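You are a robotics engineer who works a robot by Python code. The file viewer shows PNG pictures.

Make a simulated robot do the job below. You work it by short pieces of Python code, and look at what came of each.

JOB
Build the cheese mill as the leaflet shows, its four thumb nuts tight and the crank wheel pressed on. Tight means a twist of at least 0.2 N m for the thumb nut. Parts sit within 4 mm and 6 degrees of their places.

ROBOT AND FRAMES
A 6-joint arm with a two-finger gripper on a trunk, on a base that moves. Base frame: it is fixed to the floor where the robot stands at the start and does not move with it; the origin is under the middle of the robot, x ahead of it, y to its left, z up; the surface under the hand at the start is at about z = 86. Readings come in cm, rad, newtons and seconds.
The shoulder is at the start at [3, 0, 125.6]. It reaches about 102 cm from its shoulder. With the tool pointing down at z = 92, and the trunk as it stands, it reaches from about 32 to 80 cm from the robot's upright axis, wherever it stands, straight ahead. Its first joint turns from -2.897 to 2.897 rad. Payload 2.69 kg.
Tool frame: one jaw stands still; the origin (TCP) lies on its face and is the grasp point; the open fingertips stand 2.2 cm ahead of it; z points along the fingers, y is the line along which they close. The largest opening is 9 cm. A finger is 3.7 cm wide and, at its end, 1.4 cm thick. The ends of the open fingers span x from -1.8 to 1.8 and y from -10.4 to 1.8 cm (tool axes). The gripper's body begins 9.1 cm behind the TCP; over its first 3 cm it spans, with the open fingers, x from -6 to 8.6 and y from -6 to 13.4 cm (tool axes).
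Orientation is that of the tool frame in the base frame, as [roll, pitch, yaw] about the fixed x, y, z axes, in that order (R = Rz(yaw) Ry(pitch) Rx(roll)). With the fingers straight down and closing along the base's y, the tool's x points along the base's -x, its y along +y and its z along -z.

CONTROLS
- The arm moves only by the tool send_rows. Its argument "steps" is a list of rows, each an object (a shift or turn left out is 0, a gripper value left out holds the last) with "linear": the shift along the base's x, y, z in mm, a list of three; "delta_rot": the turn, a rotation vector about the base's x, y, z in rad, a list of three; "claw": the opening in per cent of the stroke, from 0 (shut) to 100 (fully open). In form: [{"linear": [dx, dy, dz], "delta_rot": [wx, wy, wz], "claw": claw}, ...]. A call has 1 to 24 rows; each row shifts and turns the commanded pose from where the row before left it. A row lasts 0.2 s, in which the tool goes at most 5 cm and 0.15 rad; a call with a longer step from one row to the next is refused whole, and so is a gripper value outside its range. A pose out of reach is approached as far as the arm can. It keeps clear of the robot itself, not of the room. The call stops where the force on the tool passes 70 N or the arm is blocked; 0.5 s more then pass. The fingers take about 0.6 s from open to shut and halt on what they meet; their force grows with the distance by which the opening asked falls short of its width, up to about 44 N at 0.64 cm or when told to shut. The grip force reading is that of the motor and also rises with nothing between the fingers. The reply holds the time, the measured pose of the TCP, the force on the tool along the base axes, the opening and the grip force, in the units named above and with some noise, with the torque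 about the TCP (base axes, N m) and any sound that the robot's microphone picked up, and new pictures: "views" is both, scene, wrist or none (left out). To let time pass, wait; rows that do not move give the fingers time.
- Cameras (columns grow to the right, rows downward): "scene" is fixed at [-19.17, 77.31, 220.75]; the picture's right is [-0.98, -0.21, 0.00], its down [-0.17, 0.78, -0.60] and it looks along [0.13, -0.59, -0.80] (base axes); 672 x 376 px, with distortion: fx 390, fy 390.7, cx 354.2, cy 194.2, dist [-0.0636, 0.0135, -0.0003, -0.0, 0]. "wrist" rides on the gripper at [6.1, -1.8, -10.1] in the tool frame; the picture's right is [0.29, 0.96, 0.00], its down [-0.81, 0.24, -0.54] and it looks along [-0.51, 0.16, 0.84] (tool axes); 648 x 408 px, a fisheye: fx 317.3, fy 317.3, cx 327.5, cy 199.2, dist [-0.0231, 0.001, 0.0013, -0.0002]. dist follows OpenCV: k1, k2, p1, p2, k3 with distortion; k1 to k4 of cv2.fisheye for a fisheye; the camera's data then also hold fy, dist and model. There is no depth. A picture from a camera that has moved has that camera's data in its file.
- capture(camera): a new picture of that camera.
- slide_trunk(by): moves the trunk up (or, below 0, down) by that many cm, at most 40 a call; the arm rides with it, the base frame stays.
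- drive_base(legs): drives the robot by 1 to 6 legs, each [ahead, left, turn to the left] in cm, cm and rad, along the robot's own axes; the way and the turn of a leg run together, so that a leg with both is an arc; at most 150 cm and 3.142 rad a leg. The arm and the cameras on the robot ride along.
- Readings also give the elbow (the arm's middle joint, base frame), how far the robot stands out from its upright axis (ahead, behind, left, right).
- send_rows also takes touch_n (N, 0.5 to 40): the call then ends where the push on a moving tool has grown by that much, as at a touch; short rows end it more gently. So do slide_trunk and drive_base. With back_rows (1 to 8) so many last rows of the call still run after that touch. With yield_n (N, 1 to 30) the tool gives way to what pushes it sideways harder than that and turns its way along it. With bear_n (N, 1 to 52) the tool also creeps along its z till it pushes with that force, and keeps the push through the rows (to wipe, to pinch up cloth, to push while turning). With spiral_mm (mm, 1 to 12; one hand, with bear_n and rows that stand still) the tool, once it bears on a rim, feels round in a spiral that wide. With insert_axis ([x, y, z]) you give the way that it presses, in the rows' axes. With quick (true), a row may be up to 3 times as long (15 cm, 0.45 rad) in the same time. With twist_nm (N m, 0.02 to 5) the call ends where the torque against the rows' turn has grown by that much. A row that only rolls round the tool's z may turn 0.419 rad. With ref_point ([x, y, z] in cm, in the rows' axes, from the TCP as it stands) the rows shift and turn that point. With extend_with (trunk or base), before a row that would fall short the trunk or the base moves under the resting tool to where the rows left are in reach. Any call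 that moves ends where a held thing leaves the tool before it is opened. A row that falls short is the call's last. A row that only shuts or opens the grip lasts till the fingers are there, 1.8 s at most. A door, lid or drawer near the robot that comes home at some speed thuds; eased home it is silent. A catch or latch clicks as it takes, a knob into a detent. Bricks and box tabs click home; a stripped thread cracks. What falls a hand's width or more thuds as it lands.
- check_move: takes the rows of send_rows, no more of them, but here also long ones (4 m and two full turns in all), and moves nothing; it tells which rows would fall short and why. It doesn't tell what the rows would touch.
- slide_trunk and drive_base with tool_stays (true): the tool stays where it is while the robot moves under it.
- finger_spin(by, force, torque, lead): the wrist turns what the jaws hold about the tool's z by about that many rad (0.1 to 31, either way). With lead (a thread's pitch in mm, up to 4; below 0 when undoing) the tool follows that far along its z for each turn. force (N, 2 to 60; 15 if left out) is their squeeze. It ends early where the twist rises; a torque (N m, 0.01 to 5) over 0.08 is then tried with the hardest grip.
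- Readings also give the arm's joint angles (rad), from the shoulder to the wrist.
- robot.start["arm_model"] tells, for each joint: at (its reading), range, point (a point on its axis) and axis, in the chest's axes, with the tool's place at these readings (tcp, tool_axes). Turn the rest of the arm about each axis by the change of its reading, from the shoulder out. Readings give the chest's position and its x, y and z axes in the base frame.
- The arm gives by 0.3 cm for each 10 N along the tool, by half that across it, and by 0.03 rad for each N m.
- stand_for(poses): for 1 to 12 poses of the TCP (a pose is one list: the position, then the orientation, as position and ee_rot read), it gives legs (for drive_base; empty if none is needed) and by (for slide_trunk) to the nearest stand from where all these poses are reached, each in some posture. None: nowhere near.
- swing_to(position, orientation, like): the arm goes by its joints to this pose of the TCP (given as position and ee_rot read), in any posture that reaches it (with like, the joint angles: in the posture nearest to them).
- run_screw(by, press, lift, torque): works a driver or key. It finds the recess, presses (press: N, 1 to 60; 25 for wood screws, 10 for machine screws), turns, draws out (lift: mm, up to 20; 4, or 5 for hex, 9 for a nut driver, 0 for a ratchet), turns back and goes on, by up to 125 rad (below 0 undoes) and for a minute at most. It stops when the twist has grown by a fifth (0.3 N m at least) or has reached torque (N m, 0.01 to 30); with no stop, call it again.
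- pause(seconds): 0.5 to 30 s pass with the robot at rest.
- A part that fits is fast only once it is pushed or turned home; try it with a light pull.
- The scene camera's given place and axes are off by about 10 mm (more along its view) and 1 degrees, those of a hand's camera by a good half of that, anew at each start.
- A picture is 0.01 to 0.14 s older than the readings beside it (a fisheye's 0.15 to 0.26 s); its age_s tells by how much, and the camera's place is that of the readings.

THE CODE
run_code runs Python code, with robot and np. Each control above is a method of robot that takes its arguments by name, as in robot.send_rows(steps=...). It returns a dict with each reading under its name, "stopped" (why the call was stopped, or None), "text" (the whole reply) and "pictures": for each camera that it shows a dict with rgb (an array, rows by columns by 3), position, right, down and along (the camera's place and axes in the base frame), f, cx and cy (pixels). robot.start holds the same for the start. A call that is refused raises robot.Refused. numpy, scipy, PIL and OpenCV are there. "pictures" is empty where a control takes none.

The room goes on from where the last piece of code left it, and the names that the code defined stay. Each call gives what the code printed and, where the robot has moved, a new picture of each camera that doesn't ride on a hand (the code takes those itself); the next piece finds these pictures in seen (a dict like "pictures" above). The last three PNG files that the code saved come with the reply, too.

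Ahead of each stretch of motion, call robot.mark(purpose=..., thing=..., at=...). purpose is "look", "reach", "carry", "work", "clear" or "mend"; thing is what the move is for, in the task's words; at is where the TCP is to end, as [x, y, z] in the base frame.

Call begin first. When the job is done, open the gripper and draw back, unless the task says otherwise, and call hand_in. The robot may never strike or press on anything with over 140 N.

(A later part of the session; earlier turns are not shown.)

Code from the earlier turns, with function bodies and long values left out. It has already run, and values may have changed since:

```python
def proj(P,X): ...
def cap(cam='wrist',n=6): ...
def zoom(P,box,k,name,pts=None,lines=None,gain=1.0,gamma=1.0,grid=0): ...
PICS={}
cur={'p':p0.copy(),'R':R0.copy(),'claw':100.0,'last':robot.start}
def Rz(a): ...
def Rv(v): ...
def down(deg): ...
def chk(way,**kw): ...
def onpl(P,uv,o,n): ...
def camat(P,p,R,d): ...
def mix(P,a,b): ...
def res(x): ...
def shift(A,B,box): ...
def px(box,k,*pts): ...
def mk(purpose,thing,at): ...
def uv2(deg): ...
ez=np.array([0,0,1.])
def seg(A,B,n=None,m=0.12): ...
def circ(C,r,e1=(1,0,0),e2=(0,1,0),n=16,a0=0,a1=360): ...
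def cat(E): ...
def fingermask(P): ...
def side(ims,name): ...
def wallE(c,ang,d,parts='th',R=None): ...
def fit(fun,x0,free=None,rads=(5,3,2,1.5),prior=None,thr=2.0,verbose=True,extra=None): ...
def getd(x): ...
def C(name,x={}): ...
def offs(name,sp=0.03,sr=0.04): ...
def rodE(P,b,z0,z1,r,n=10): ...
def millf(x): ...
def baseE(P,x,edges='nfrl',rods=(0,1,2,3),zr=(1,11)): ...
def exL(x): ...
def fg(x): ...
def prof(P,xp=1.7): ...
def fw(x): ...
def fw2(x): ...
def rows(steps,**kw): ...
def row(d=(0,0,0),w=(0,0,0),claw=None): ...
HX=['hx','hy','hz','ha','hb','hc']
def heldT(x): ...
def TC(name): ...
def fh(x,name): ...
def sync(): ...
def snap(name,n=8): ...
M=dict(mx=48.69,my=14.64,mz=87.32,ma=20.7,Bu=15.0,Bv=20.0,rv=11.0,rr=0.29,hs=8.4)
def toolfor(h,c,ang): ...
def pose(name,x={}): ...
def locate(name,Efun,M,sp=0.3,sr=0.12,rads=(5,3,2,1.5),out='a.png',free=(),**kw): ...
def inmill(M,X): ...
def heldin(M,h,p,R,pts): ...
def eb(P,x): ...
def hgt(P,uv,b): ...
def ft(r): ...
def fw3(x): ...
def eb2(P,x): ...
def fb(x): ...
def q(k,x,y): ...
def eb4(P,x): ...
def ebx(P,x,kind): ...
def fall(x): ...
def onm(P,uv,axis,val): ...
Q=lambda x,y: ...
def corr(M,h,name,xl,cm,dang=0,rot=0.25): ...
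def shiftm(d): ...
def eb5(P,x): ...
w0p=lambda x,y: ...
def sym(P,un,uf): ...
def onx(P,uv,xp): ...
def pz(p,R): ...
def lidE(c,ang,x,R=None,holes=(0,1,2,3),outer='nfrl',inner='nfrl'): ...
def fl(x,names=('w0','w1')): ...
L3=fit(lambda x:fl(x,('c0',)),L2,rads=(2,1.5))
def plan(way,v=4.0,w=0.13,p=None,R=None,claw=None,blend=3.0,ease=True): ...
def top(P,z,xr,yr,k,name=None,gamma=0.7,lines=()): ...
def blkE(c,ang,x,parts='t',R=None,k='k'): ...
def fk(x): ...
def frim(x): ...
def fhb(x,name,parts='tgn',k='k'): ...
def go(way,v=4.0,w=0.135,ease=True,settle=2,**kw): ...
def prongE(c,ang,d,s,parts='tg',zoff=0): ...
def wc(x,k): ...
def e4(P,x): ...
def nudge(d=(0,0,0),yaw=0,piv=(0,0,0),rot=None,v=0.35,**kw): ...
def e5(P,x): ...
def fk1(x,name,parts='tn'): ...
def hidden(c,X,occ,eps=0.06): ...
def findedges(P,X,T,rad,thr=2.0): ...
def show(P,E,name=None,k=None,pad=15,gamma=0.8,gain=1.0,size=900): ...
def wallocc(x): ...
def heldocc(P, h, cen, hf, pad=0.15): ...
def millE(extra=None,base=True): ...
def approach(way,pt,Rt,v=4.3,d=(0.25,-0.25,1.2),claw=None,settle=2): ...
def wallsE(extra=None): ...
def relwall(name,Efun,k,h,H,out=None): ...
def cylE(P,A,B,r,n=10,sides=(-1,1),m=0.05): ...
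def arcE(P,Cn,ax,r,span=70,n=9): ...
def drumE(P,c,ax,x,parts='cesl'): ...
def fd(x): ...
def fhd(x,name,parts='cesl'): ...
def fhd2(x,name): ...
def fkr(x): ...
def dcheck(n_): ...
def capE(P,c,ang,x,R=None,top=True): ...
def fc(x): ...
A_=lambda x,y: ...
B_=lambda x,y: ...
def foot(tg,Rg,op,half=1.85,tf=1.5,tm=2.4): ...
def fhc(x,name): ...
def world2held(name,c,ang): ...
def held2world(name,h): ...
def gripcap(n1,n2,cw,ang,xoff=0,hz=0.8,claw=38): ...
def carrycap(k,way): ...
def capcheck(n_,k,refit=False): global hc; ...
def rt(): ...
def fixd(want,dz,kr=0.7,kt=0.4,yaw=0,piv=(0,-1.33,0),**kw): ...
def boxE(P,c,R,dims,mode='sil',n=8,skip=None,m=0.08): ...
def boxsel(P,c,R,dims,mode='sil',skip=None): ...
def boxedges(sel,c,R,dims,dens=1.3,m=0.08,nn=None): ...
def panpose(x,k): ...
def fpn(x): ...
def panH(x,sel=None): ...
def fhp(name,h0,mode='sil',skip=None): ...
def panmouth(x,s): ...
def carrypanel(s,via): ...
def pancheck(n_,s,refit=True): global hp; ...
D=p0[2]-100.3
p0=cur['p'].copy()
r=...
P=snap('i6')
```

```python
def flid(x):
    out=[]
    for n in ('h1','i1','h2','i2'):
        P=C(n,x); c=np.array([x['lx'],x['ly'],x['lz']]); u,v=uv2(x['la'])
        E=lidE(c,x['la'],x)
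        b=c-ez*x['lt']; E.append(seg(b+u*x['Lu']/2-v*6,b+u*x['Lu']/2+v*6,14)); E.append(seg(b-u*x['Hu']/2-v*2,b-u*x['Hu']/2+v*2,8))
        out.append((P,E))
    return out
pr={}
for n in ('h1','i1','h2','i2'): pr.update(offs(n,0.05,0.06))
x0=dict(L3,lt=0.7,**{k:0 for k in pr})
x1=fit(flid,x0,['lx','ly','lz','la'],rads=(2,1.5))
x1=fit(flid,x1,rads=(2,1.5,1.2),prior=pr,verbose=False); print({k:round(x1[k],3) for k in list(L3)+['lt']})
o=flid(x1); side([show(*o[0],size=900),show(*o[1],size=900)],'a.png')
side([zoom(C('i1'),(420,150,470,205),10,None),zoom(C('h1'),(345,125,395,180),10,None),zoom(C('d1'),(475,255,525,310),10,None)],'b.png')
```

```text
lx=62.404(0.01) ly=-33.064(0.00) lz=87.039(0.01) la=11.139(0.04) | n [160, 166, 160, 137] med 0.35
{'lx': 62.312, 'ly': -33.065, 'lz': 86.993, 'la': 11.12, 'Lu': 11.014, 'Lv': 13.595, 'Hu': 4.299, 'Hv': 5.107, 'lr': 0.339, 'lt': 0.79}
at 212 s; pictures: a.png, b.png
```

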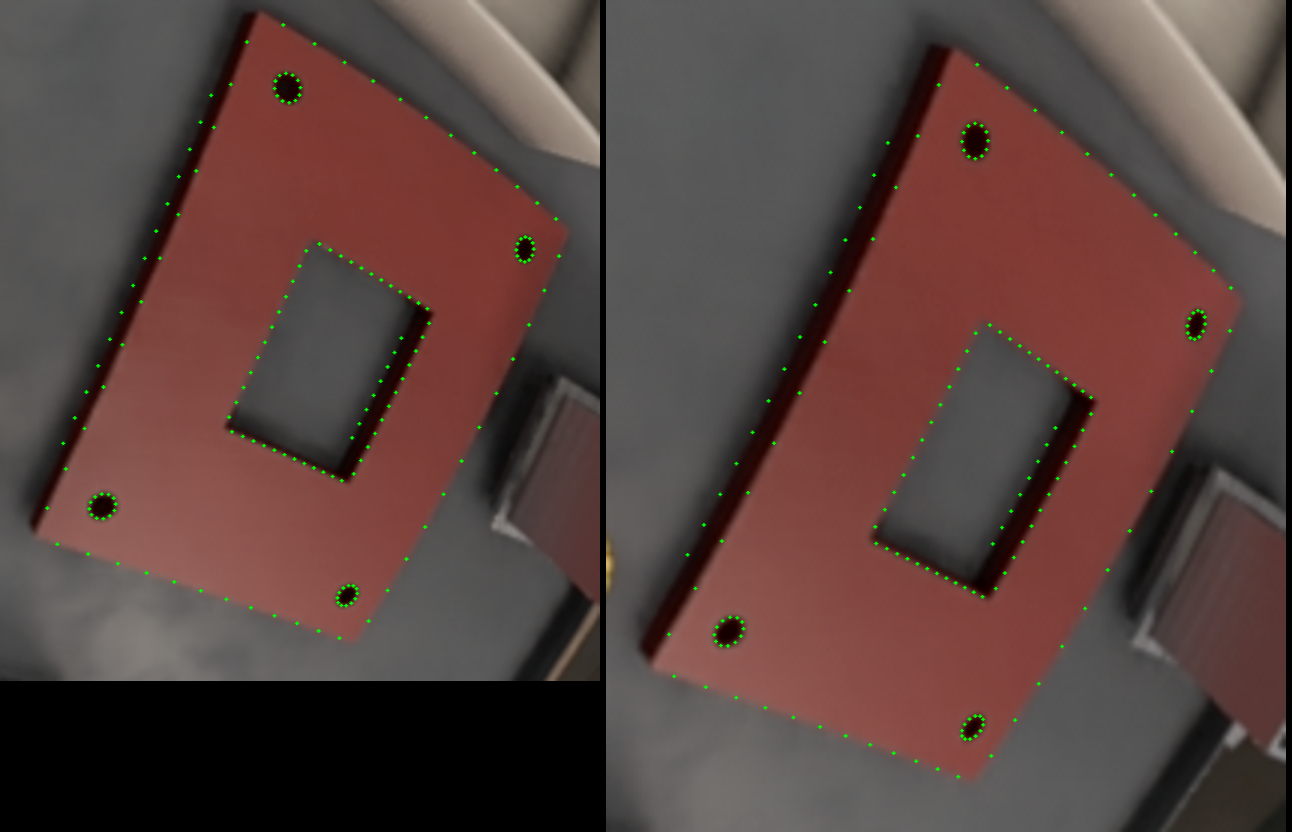

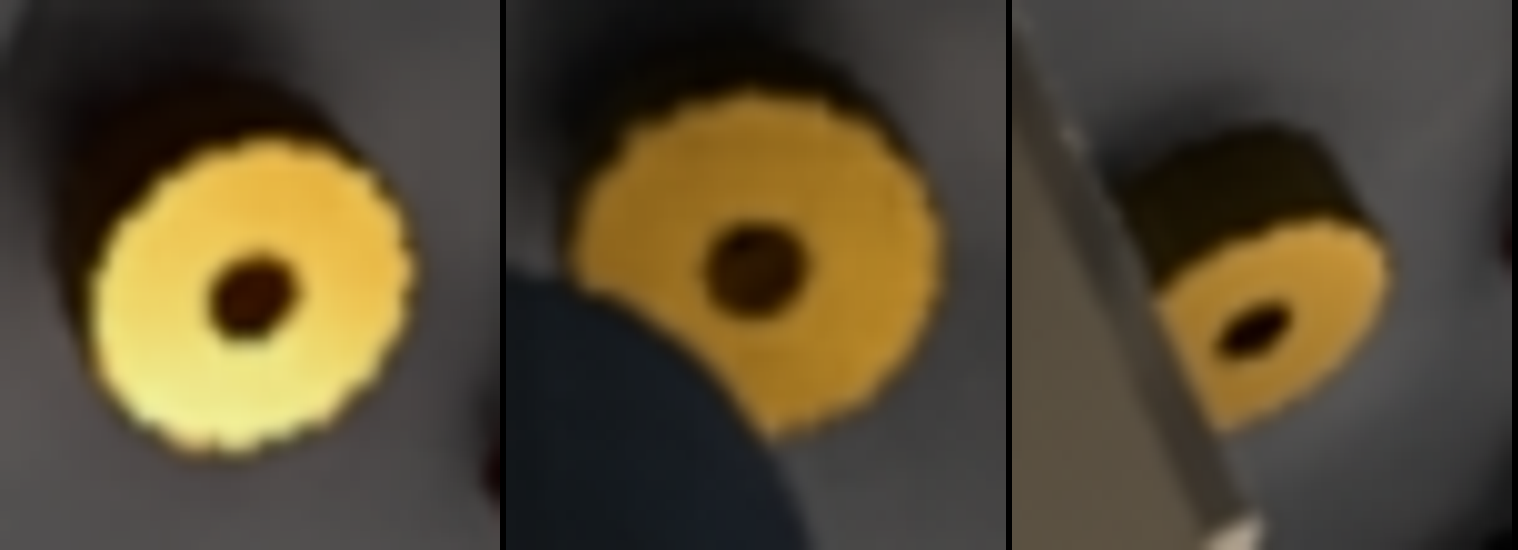

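```python
L4={k:x1[k] for k in L3}; L4.update(lx=62.35,lz=87.03)
lc=np.array([L4['lx'],L4['ly'],L4['lz']]); lu,lv=uv2(L4['la'])
Rl=down(L4['la']+90)@Rv(np.radians([-5.5,0,0]))
tgl=lc+lu*2.15-Rl@[0,-0.32,1.62]; print(tgl)
way=[(cur['p']+[3,-7,0.5],None,48),(tgl+[-1,5,8],Rl,48),(tgl+[0,0,4],Rl),(tgl+[0,0,2.0],Rl)]
chk(way+[(tgl,None)])
mk('reach','lid',tgl)
go(way,settle=2)
P=snap('j1')
def fl1(n): 
    def fn(x):
        P=C(n); return [(P,lidE([x['lx'],x['ly'],x['lz']],x['la'],x))]
    return fn
f=fl1('j1'); L5=fit(f,L4,['lx','ly','lz','la'],rads=(5,3,2,1.5)); show(*f(L5)[0],'a.png',size=1100)
p,R=pose('j1'); c=np.array([L5['lx'],L5['ly'],L5['lz']]); print('hole edge in tool',R.T@(c+lu*2.15-p),'outer',R.T@(c+lu*5.5-p))
```

```text
[ 64.299 -32.682  88.673]
every row is in reach
t 216.1 p [64.43, -32.59, 90.85] rot [3.046, -0.004, -1.374] F [0.0, -0.3, -0.2] T [0.02, -0.01, -0.01] w 4.34 ff 0.1 stop None
    mean force: [0.08, -0.02, 0.08] | joints allow a turn about the tool's z of: [4.712, -1.222]
    tool [ 64.42  -32.577  90.743] err [0.12 0.1  0.07] [-0.21 -0.06  0.18] q [0.021, 0.799, 0.0, 1.859, -0.045, 0.572, -1.749]
lx=62.367(0.00) ly=-32.923(0.00) lz=87.090(0.01) la=11.058(0.04) | n [116] med 0.19
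hole edge in tool [-0.07  -0.418  3.63 ] outer [-0.059 -3.752  3.31 ]
at 216 s; pictures: scene, a.png
```

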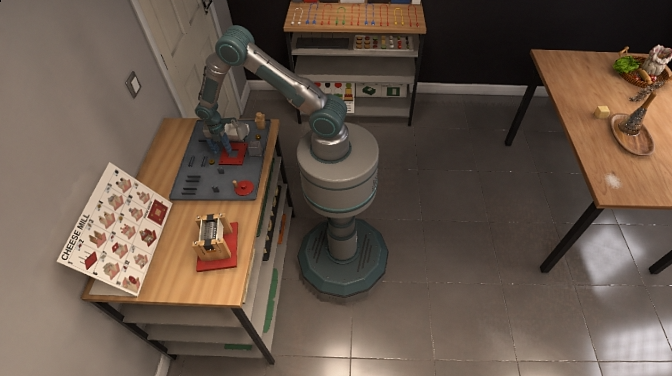

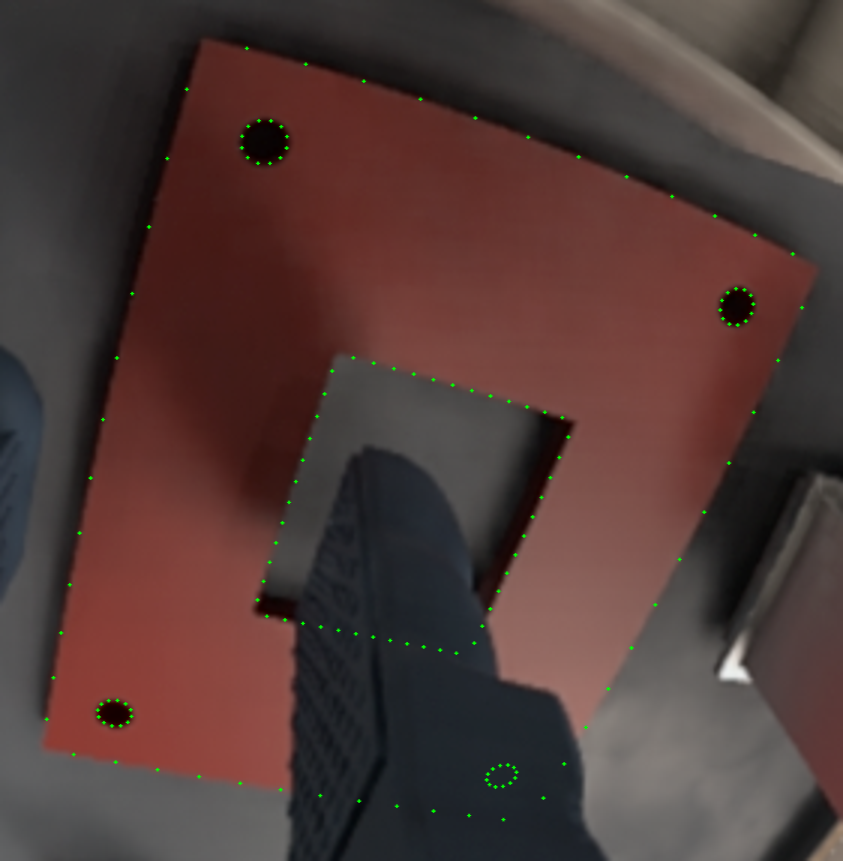

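```python
p0=cur['p'].copy()
r=rows([row(-ez*0.5+lv*0.03,claw=44),row(-ez*0.5+lv*0.03),row(-ez*0.45)]+[row(-ez*0.2)]*6,touch_n=3)
print('went',cur['p']-p0)
P=snap('j2'); f=fl1('j2'); L5=fit(f,L5,['lx','ly','lz','la'],rads=(4,3,2,1.5)); zoom(P,(180,0,560,330),3,'a.png',gamma=0.6)
p,R=pose('j2'); c=np.array([L5['lx'],L5['ly'],L5['lz']]); print('hole edge in tool',R.T@(c+lu*2.15-p),'outer',R.T@(c+lu*5.5-p))
```

```text
t 218.2 p [64.27, -32.63, 88.52] rot [3.055, -0.004, -1.372] F [0.3, 0.0, 0.9] T [0.06, -0.04, 0.06] w 3.95 ff 0.3 stop stopped in row 8: the force on the tool changed by as much as was asked; the commanded pose now lies on the row's line, as far along as the tool got
    joints allow a turn about the tool's z of: [4.712, -1.222] | stopped in row 8: the force on the tool changed by as much as was asked; the commanded pose now lies on the row's line, as far along as the tool got
    tool [ 64.313 -32.613  88.519]
went [-0.107 -0.036 -2.224]
lx=62.225(0.00) ly=-33.103(0.00) lz=87.004(0.01) la=11.150(0.04) | n [115] med 0.2
hole edge in tool [ 0.074 -0.136  1.509] outer [ 0.088 -3.474  1.219]
at 218 s; pictures: scene, a.png
```

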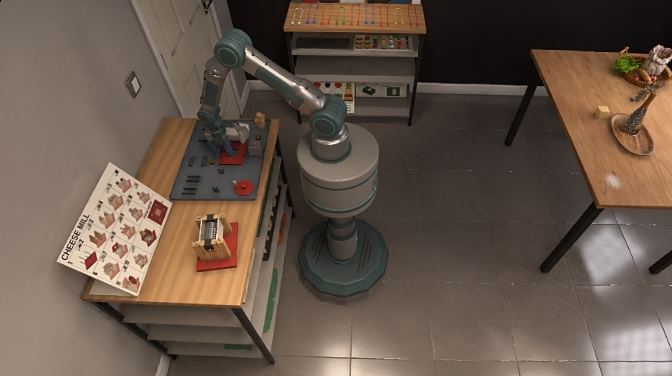

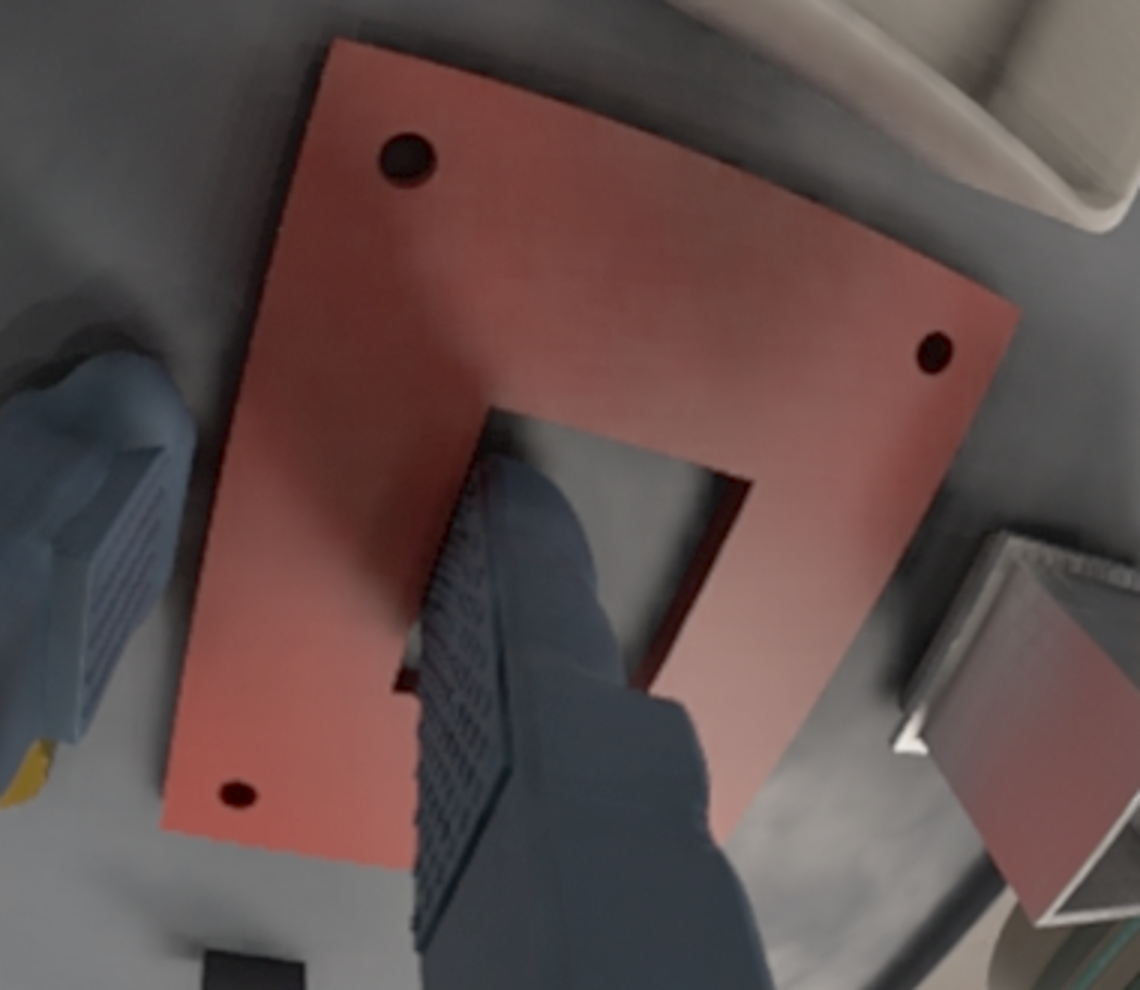

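```python
r=rows([row(-ez*0.04+lu*0.06),row(claw=0),row()])
P=snap('j3')
mk('carry','lid',millf(M)(2,0,13.3))
r=rows([row(ez*0.3),row(ez*0.5),row(ez*0.7),row(),row()]); ft(r)
P=snap('j4')
def fhl(n):
    T=TC(n)
    def fn(x):
        t,R=heldT(x); Rw=R@Rz(-np.pi/2); return [(T,lidE(t,0,L4,R=Rw))]
    return fn
c=np.array([L5['lx'],L5['ly'],L5['lz']]); h=world2held('j2',c,L5['la']+90); print(h)
h3=fit(fhl('j3'),h,HX,rads=(6,4,2,1.5)); hl=fit(fhl('j4'),h3,HX,rads=(6,4,2,1.5))
side([show(*fhl('j3')(h3)[0],size=800),show(*fhl('j4')(hl)[0],size=800)],'a.png'); zoom(P,(180,0,560,330),3,'b.png',gamma=0.6)
```

```text
t 219.1 p [64.24, -32.67, 88.51] rot [3.044, -0.002, -1.374] F [-0.4, 0.7, 1.7] T [0.12, 0.08, -0.06] w 3.2 ff 43.3 stop None
    mean force: [0.77, -0.01, 0.45] | joints allow a turn about the tool's z of: [4.712, -1.222]
    tool [ 64.324 -32.599  88.504]
t 220.3 p [64.4, -32.51, 90.13] rot [3.051, -0.002, -1.373] F [0.5, 0.6, -0.1] T [0.0, 0.0, 0.0] w 0.0 ff 33.7 stop None
    mean force: [-0.32, 0.03, 0.49] | joints allow a turn about the tool's z of: [4.712, -1.222]
    tool [ 64.447 -32.55   90.08 ]
    mill F [-0.289  0.14   0.49 ] T [0. 0. 0.]
{'hx': 0.06462482304315098, 'hy': 2.005497124749534, 'hz': 1.6947099082698434, 'ha': 4.957705583492411, 'hb': -0.19348267599861124, 'hc': 0.20192092716395385}
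hx=0.060(0.00) hy=2.205(0.00) hz=1.720(0.01) ha=5.614(0.13) hb=-0.257(0.12) hc=0.232(0.05) | n [110] med 0.19
hx=0.115(0.01) hy=2.144(0.01) hz=1.672(0.02) ha=-2.154(0.32) hb=-8.829(0.29) hc=0.111(0.11) | n [45] med 0.25
at 220 s; pictures: scene, a.png, b.png
```

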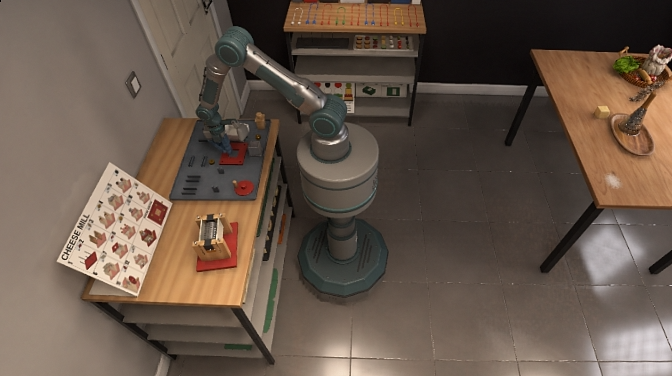

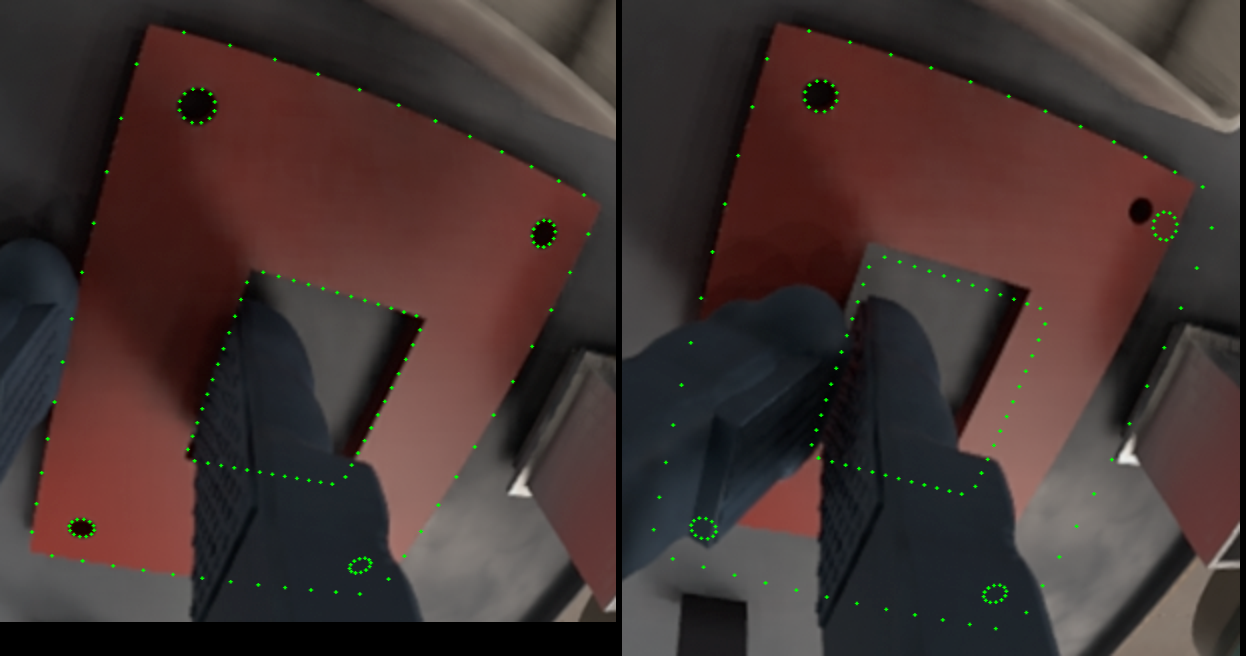

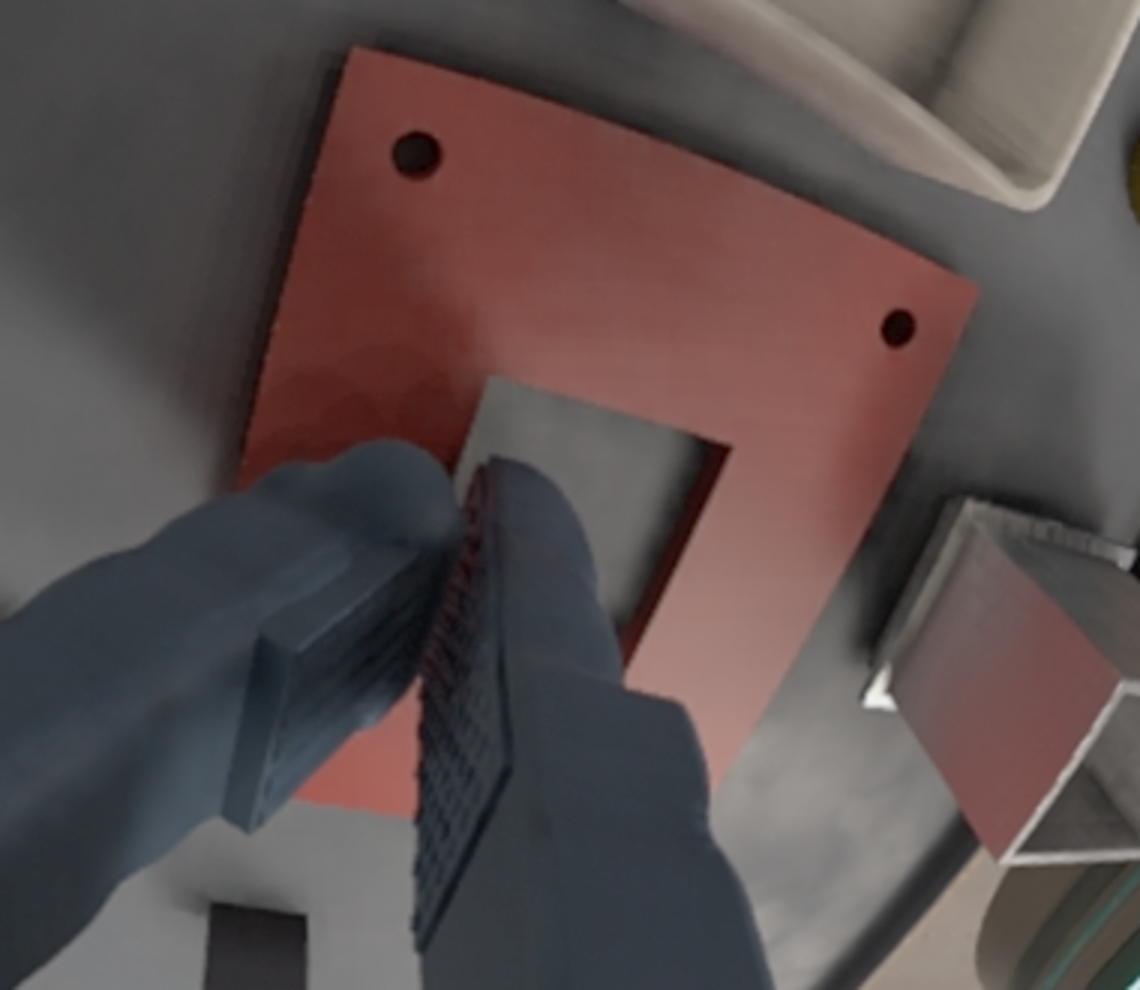

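```python
f=fl1('j4'); L6=fit(f,L5,['lx','ly','lz','la'],rads=(6,4,2,1.5))
print([ (n,PICS[n]['gw']) for n in ('j1','j2','j3','j4','h1','h2','i6','g9','g8','c0','w0','w1')])
side([zoom(C(n),(150,100,350,310),4,None,gamma=0.55) for n in ('j2','j3')],'a.png')
side([zoom(C('j4'),(200,120,400,330),4,None,gamma=0.55),zoom(C('w0'),(60,80,260,290),4,None,gamma=0.55)],'b.png')
side([zoom(C('i6'),(100,90,300,300),4,None,gamma=0.55),zoom(C('g9'),(120,100,320,310),4,None,gamma=0.55)],'c.png')
```

```text
lx=62.097(0.01) ly=-33.059(0.00) lz=87.067(0.01) la=11.154(0.06) | n [87] med 0.16
[('j1', 4.34), ('j2', 3.95), ('j3', 3.2), ('j4', 0.0), ('h1', 1.97), ('h2', 0.39), ('i6', 4.52), ('g9', 3.4), ('g8', 2.6), ('c0', 3.79), ('w0', 9), ('w1', 8.99)]
at 220 s; pictures: a.png, b.png, c.png
```

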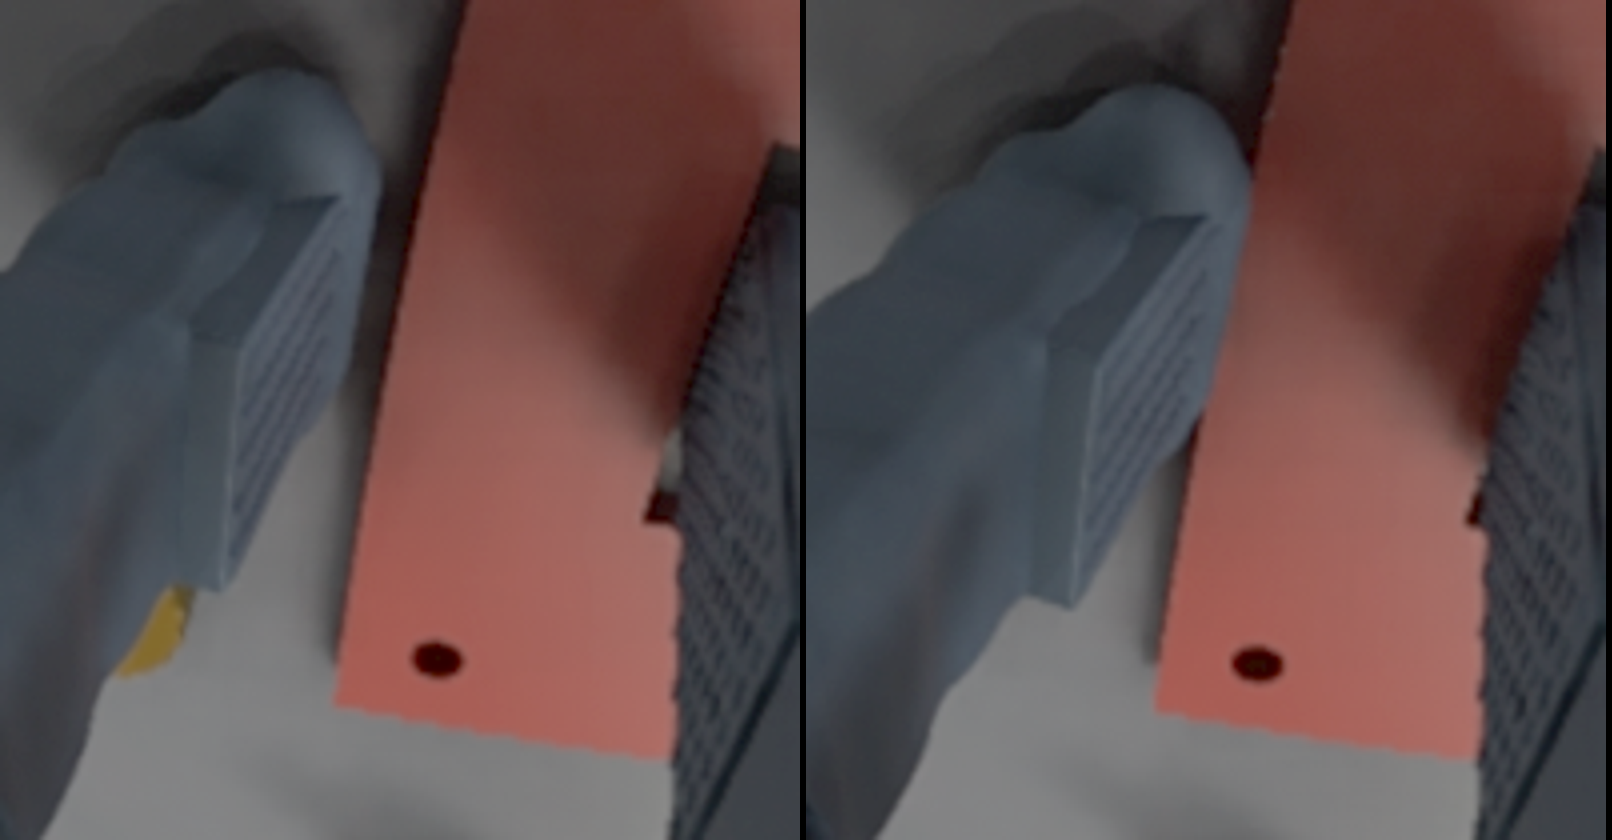

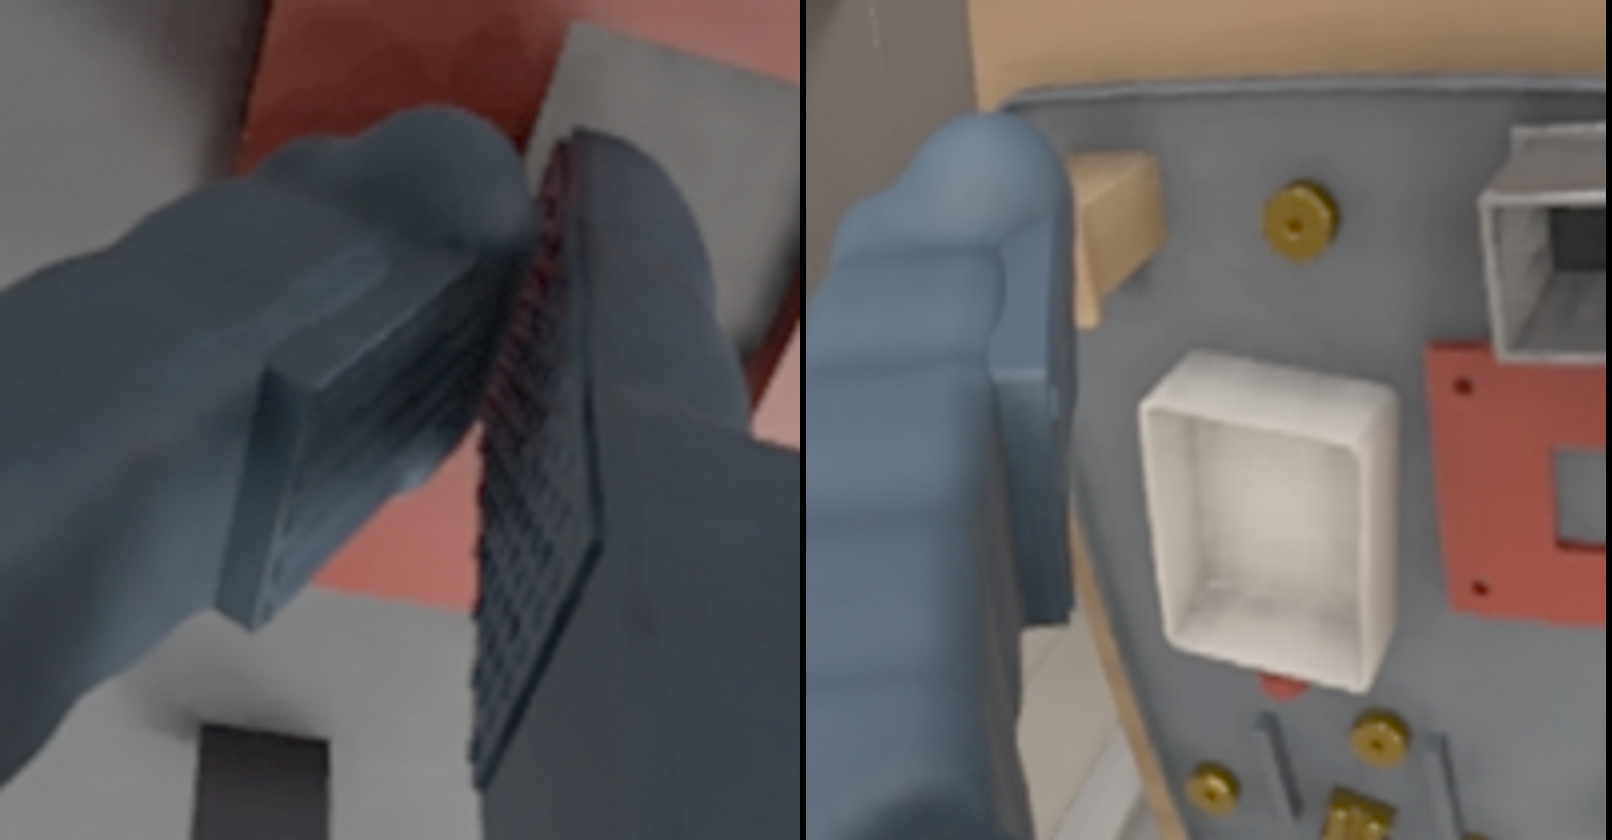

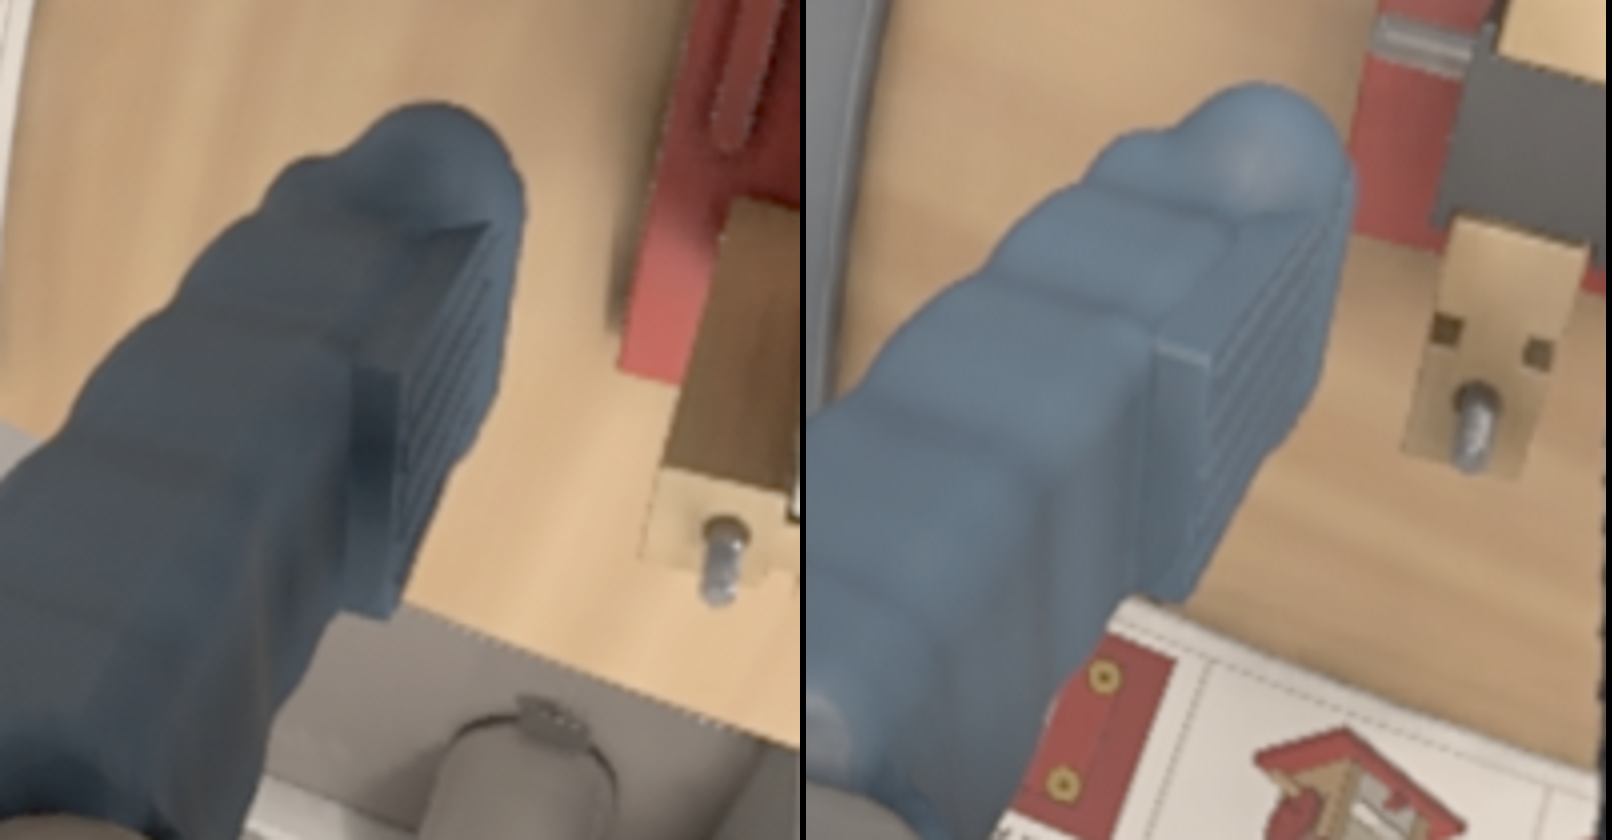

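```python
names=['i6','g9','w0','h3b','i4','j2','g5']
for n in names: C(n)
def tipc(x,n):
    a=np.radians(x[n+'_t']); d=np.array([0,x['L']*np.sin(a),x['L']*np.cos(a)]); return np.array([0,x['py'],x['pz']])+d
def ftip(x):
    out=[]
    for n in names:
        T=dict(TC(n)); T['fm']=np.zeros_like(T['fm']); T['occ']=None
        c=tipc(x,n); A=c+[x['hl'],0,0]; d=T['position']-A; D=np.linalg.norm(d); d/=D
        e1=np.cross(d,[1,0,0]); e1/=np.linalg.norm(e1); 
        if e1[1]<0: e1=-e1
        e2=np.cross(d,e1); 
        if e2[0]<0: e2=-e2
        r=x['r']; E=[circ(A+d*r*r/D,r*np.sqrt(1-(r/D)**2),e1,e2,14,0,135)]
        if n in('i6','g9','j2'):
            cy=cylE(T,c+[x['hl'],0,0],c-[x['hl']*0.8,0,0],r,8); E.append(cy[int(cy[1][0][0,1]>cy[0][0][0,1])])
        out.append((T,E))
    return out
x0=dict(L=9.6,py=-4.4,pz=-8.5,hl=1.1,r=0.72)
for n in names: x0[n+'_t']=np.degrees(np.arcsin((4.4-PICS[n]['gw']-0.72)/9.6))
def ex(x): return np.array([(-tipc(x,n)[1]-x['r']-PICS[n]['gw']-x['o'])*3 for n in names if n!='w0'])
x0['o']=0
o=ftip(x0); side([show(*k,size=330,gamma=0.6) for k in o[:5]],'a.png')
```

```text
at 220 s; pictures: a.png
```

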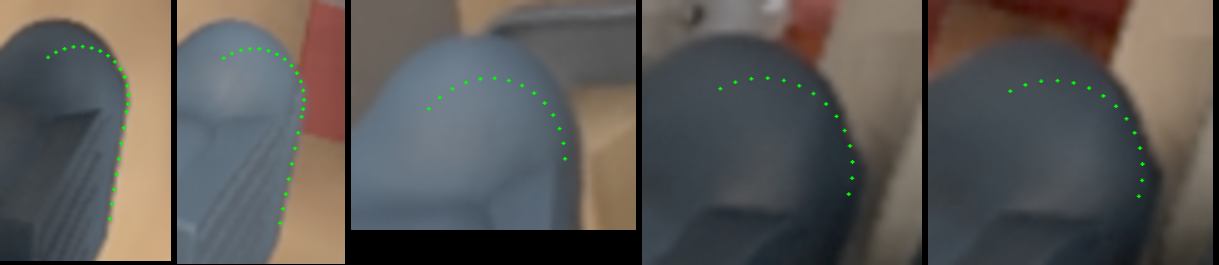

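```python
x0.update(hl=1.35,r=0.85)
for n in names: x0[n+'_t']=np.degrees(np.arcsin((4.4-PICS[n]['gw']-0.85)/9.6))
def ex(x): return np.array([(-tipc(x,n)[1]-x['r']-PICS[n]['gw']-x['o'])*10 for n in names if n!='w0'])
for L in (9.2,9.6,9.9):
    xt=fit(ftip,dict(x0,L=L),[n+'_t' for n in names]+['hl','r','o'],rads=(7,5,3,2),extra=ex,thr=1)
xt=fit(ftip,xt,[n+'_t' for n in names]+['hl','r','o','L','pz'],rads=(3,2),extra=ex,thr=1)
for n in names: print(n,PICS[n]['gw'],tipc(xt,n))
o=ftip(xt); side([show(*k,size=330,gamma=0.6) for k in o[:5]],'a.png')
```

```text
i6_t=-6.811(0.06) g9_t=0.066(0.06) w0_t=-34.656(0.07) h3b_t=19.101(0.08) i4_t=19.116(0.09) j2_t=-3.309(0.06) g5_t=4.556(0.07) hl=1.203(0.01) r=1.054(0.01) o=-0.071(0.02) | n [22, 22, 14, 14, 14, 22, 14] med 0.28
i6_t=-7.258(0.06) g9_t=-0.447(0.06) w0_t=-34.801(0.07) h3b_t=18.374(0.09) i4_t=17.877(0.09) j2_t=-3.796(0.06) g5_t=4.015(0.07) hl=1.003(0.01) r=1.097(0.01) o=-0.017(0.02) | n [22, 22, 12, 14, 12, 22, 14] med 0.28
i6_t=-7.553(0.06) g9_t=-0.799(0.06) w0_t=-34.893(0.07) h3b_t=17.251(0.08) i4_t=17.271(0.09) j2_t=-4.115(0.06) g5_t=3.613(0.07) hl=0.867(0.01) r=1.125(0.01) o=0.030(0.02) | n [22, 22, 12, 9, 9, 22, 14] med 0.21
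i6_t=-5.385(0.20) g9_t=1.671(0.22) w0_t=-34.064(0.56) h3b_t=21.072(0.51) i4_t=21.111(0.50) j2_t=-1.798(0.20) g5_t=6.270(0.27) hl=1.761(0.06) r=0.947(0.01) o=-0.201(0.04) L=8.150(0.20) pz=-8.551(0.15) | n [20, 20, 14, 13, 13, 21, 14] med 0.25
i6 4.52 [ 0.    -5.165 -0.437]
g9 3.4 [ 0.    -4.162 -0.404]
w0 9 [ 0.    -8.965 -1.799]
h3b 0.39 [ 0.    -1.47  -0.946]
i4 0.44 [ 0.    -1.465 -0.948]
j2 3.95 [ 0.    -4.656 -0.405]
g5 2.6 [ 0.   -3.51 -0.45]
at 220 s; pictures: a.png
```

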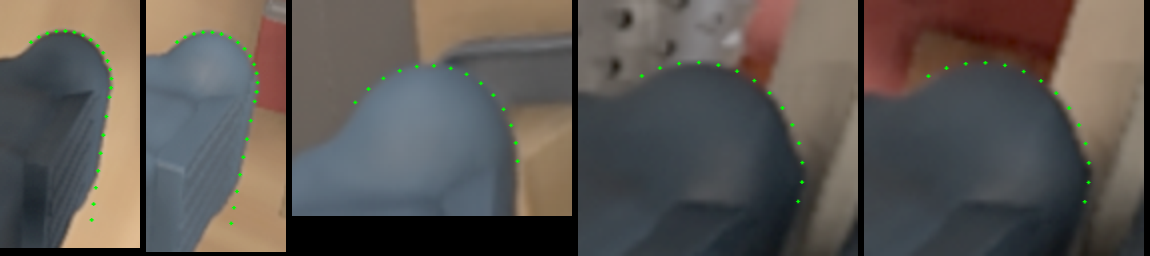

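```python
T=TC('i6'); box=(100,90)
for nm,pt,xx in (('top near',(400,370),1.325),('top far',(388,615),-1.325),('near merge',(490,225),1.325),('far end',(497,390),-1.325),('notch',(458,462),-1.325),('ball',(435,190),1.0),('ball',(435,190),1.3)):
    print(nm,np.round(onpl(T,px(box,4,pt),np.array([xx,0,0]),np.array([1.,0,0]))[0],2), 'on y=-4.52:',np.round(onpl(T,px(box,4,pt),np.array([0,-4.52,0]),np.array([0,1.,0]))[0],2))
side([zoom(C(n),b,9,None,gamma=g) for n,b,g in (('i6',(160,105,250,255),0.6),('g9',(185,110,275,260),0.8))],'a.png')
side([zoom(C(n),b,9,None,gamma=g) for n,b,g in (('h3b',(250,135,350,285),0.5),('j4',(250,135,350,285),0.6))],'b.png')
S=cap('scene',8); uv=proj(S,cur['p'])[0]; zoom(S,(uv[0]-40,uv[1]-50,uv[0]+40,uv[1]+25),12,'c.png',gamma=0.6)
```

```text
top near [ 1.33 -4.59 -2.54] on y=-4.52: [ 1.48 -4.52 -2.78]
top far [-1.33 -4.57 -2.51] on y=-4.52: [-1.17 -4.52 -2.68]
near merge [ 1.33 -4.7   0.34] on y=-4.52: [ 1.7  -4.52 -0.43]
far end [-1.33 -4.63  1.56] on y=-4.52: [-0.98 -4.52  1.03]
notch [-1.33 -4.64  0.02] on y=-4.52: [-0.96 -4.52 -0.47]
ball [ 1.   -5.67  1.52] on y=-4.52: [ 2.84 -4.52 -2.39]
ball [ 1.3  -5.48  0.88] on y=-4.52: [ 2.84 -4.52 -2.39]
at 220 s; pictures: a.png, b.png, c.png
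```

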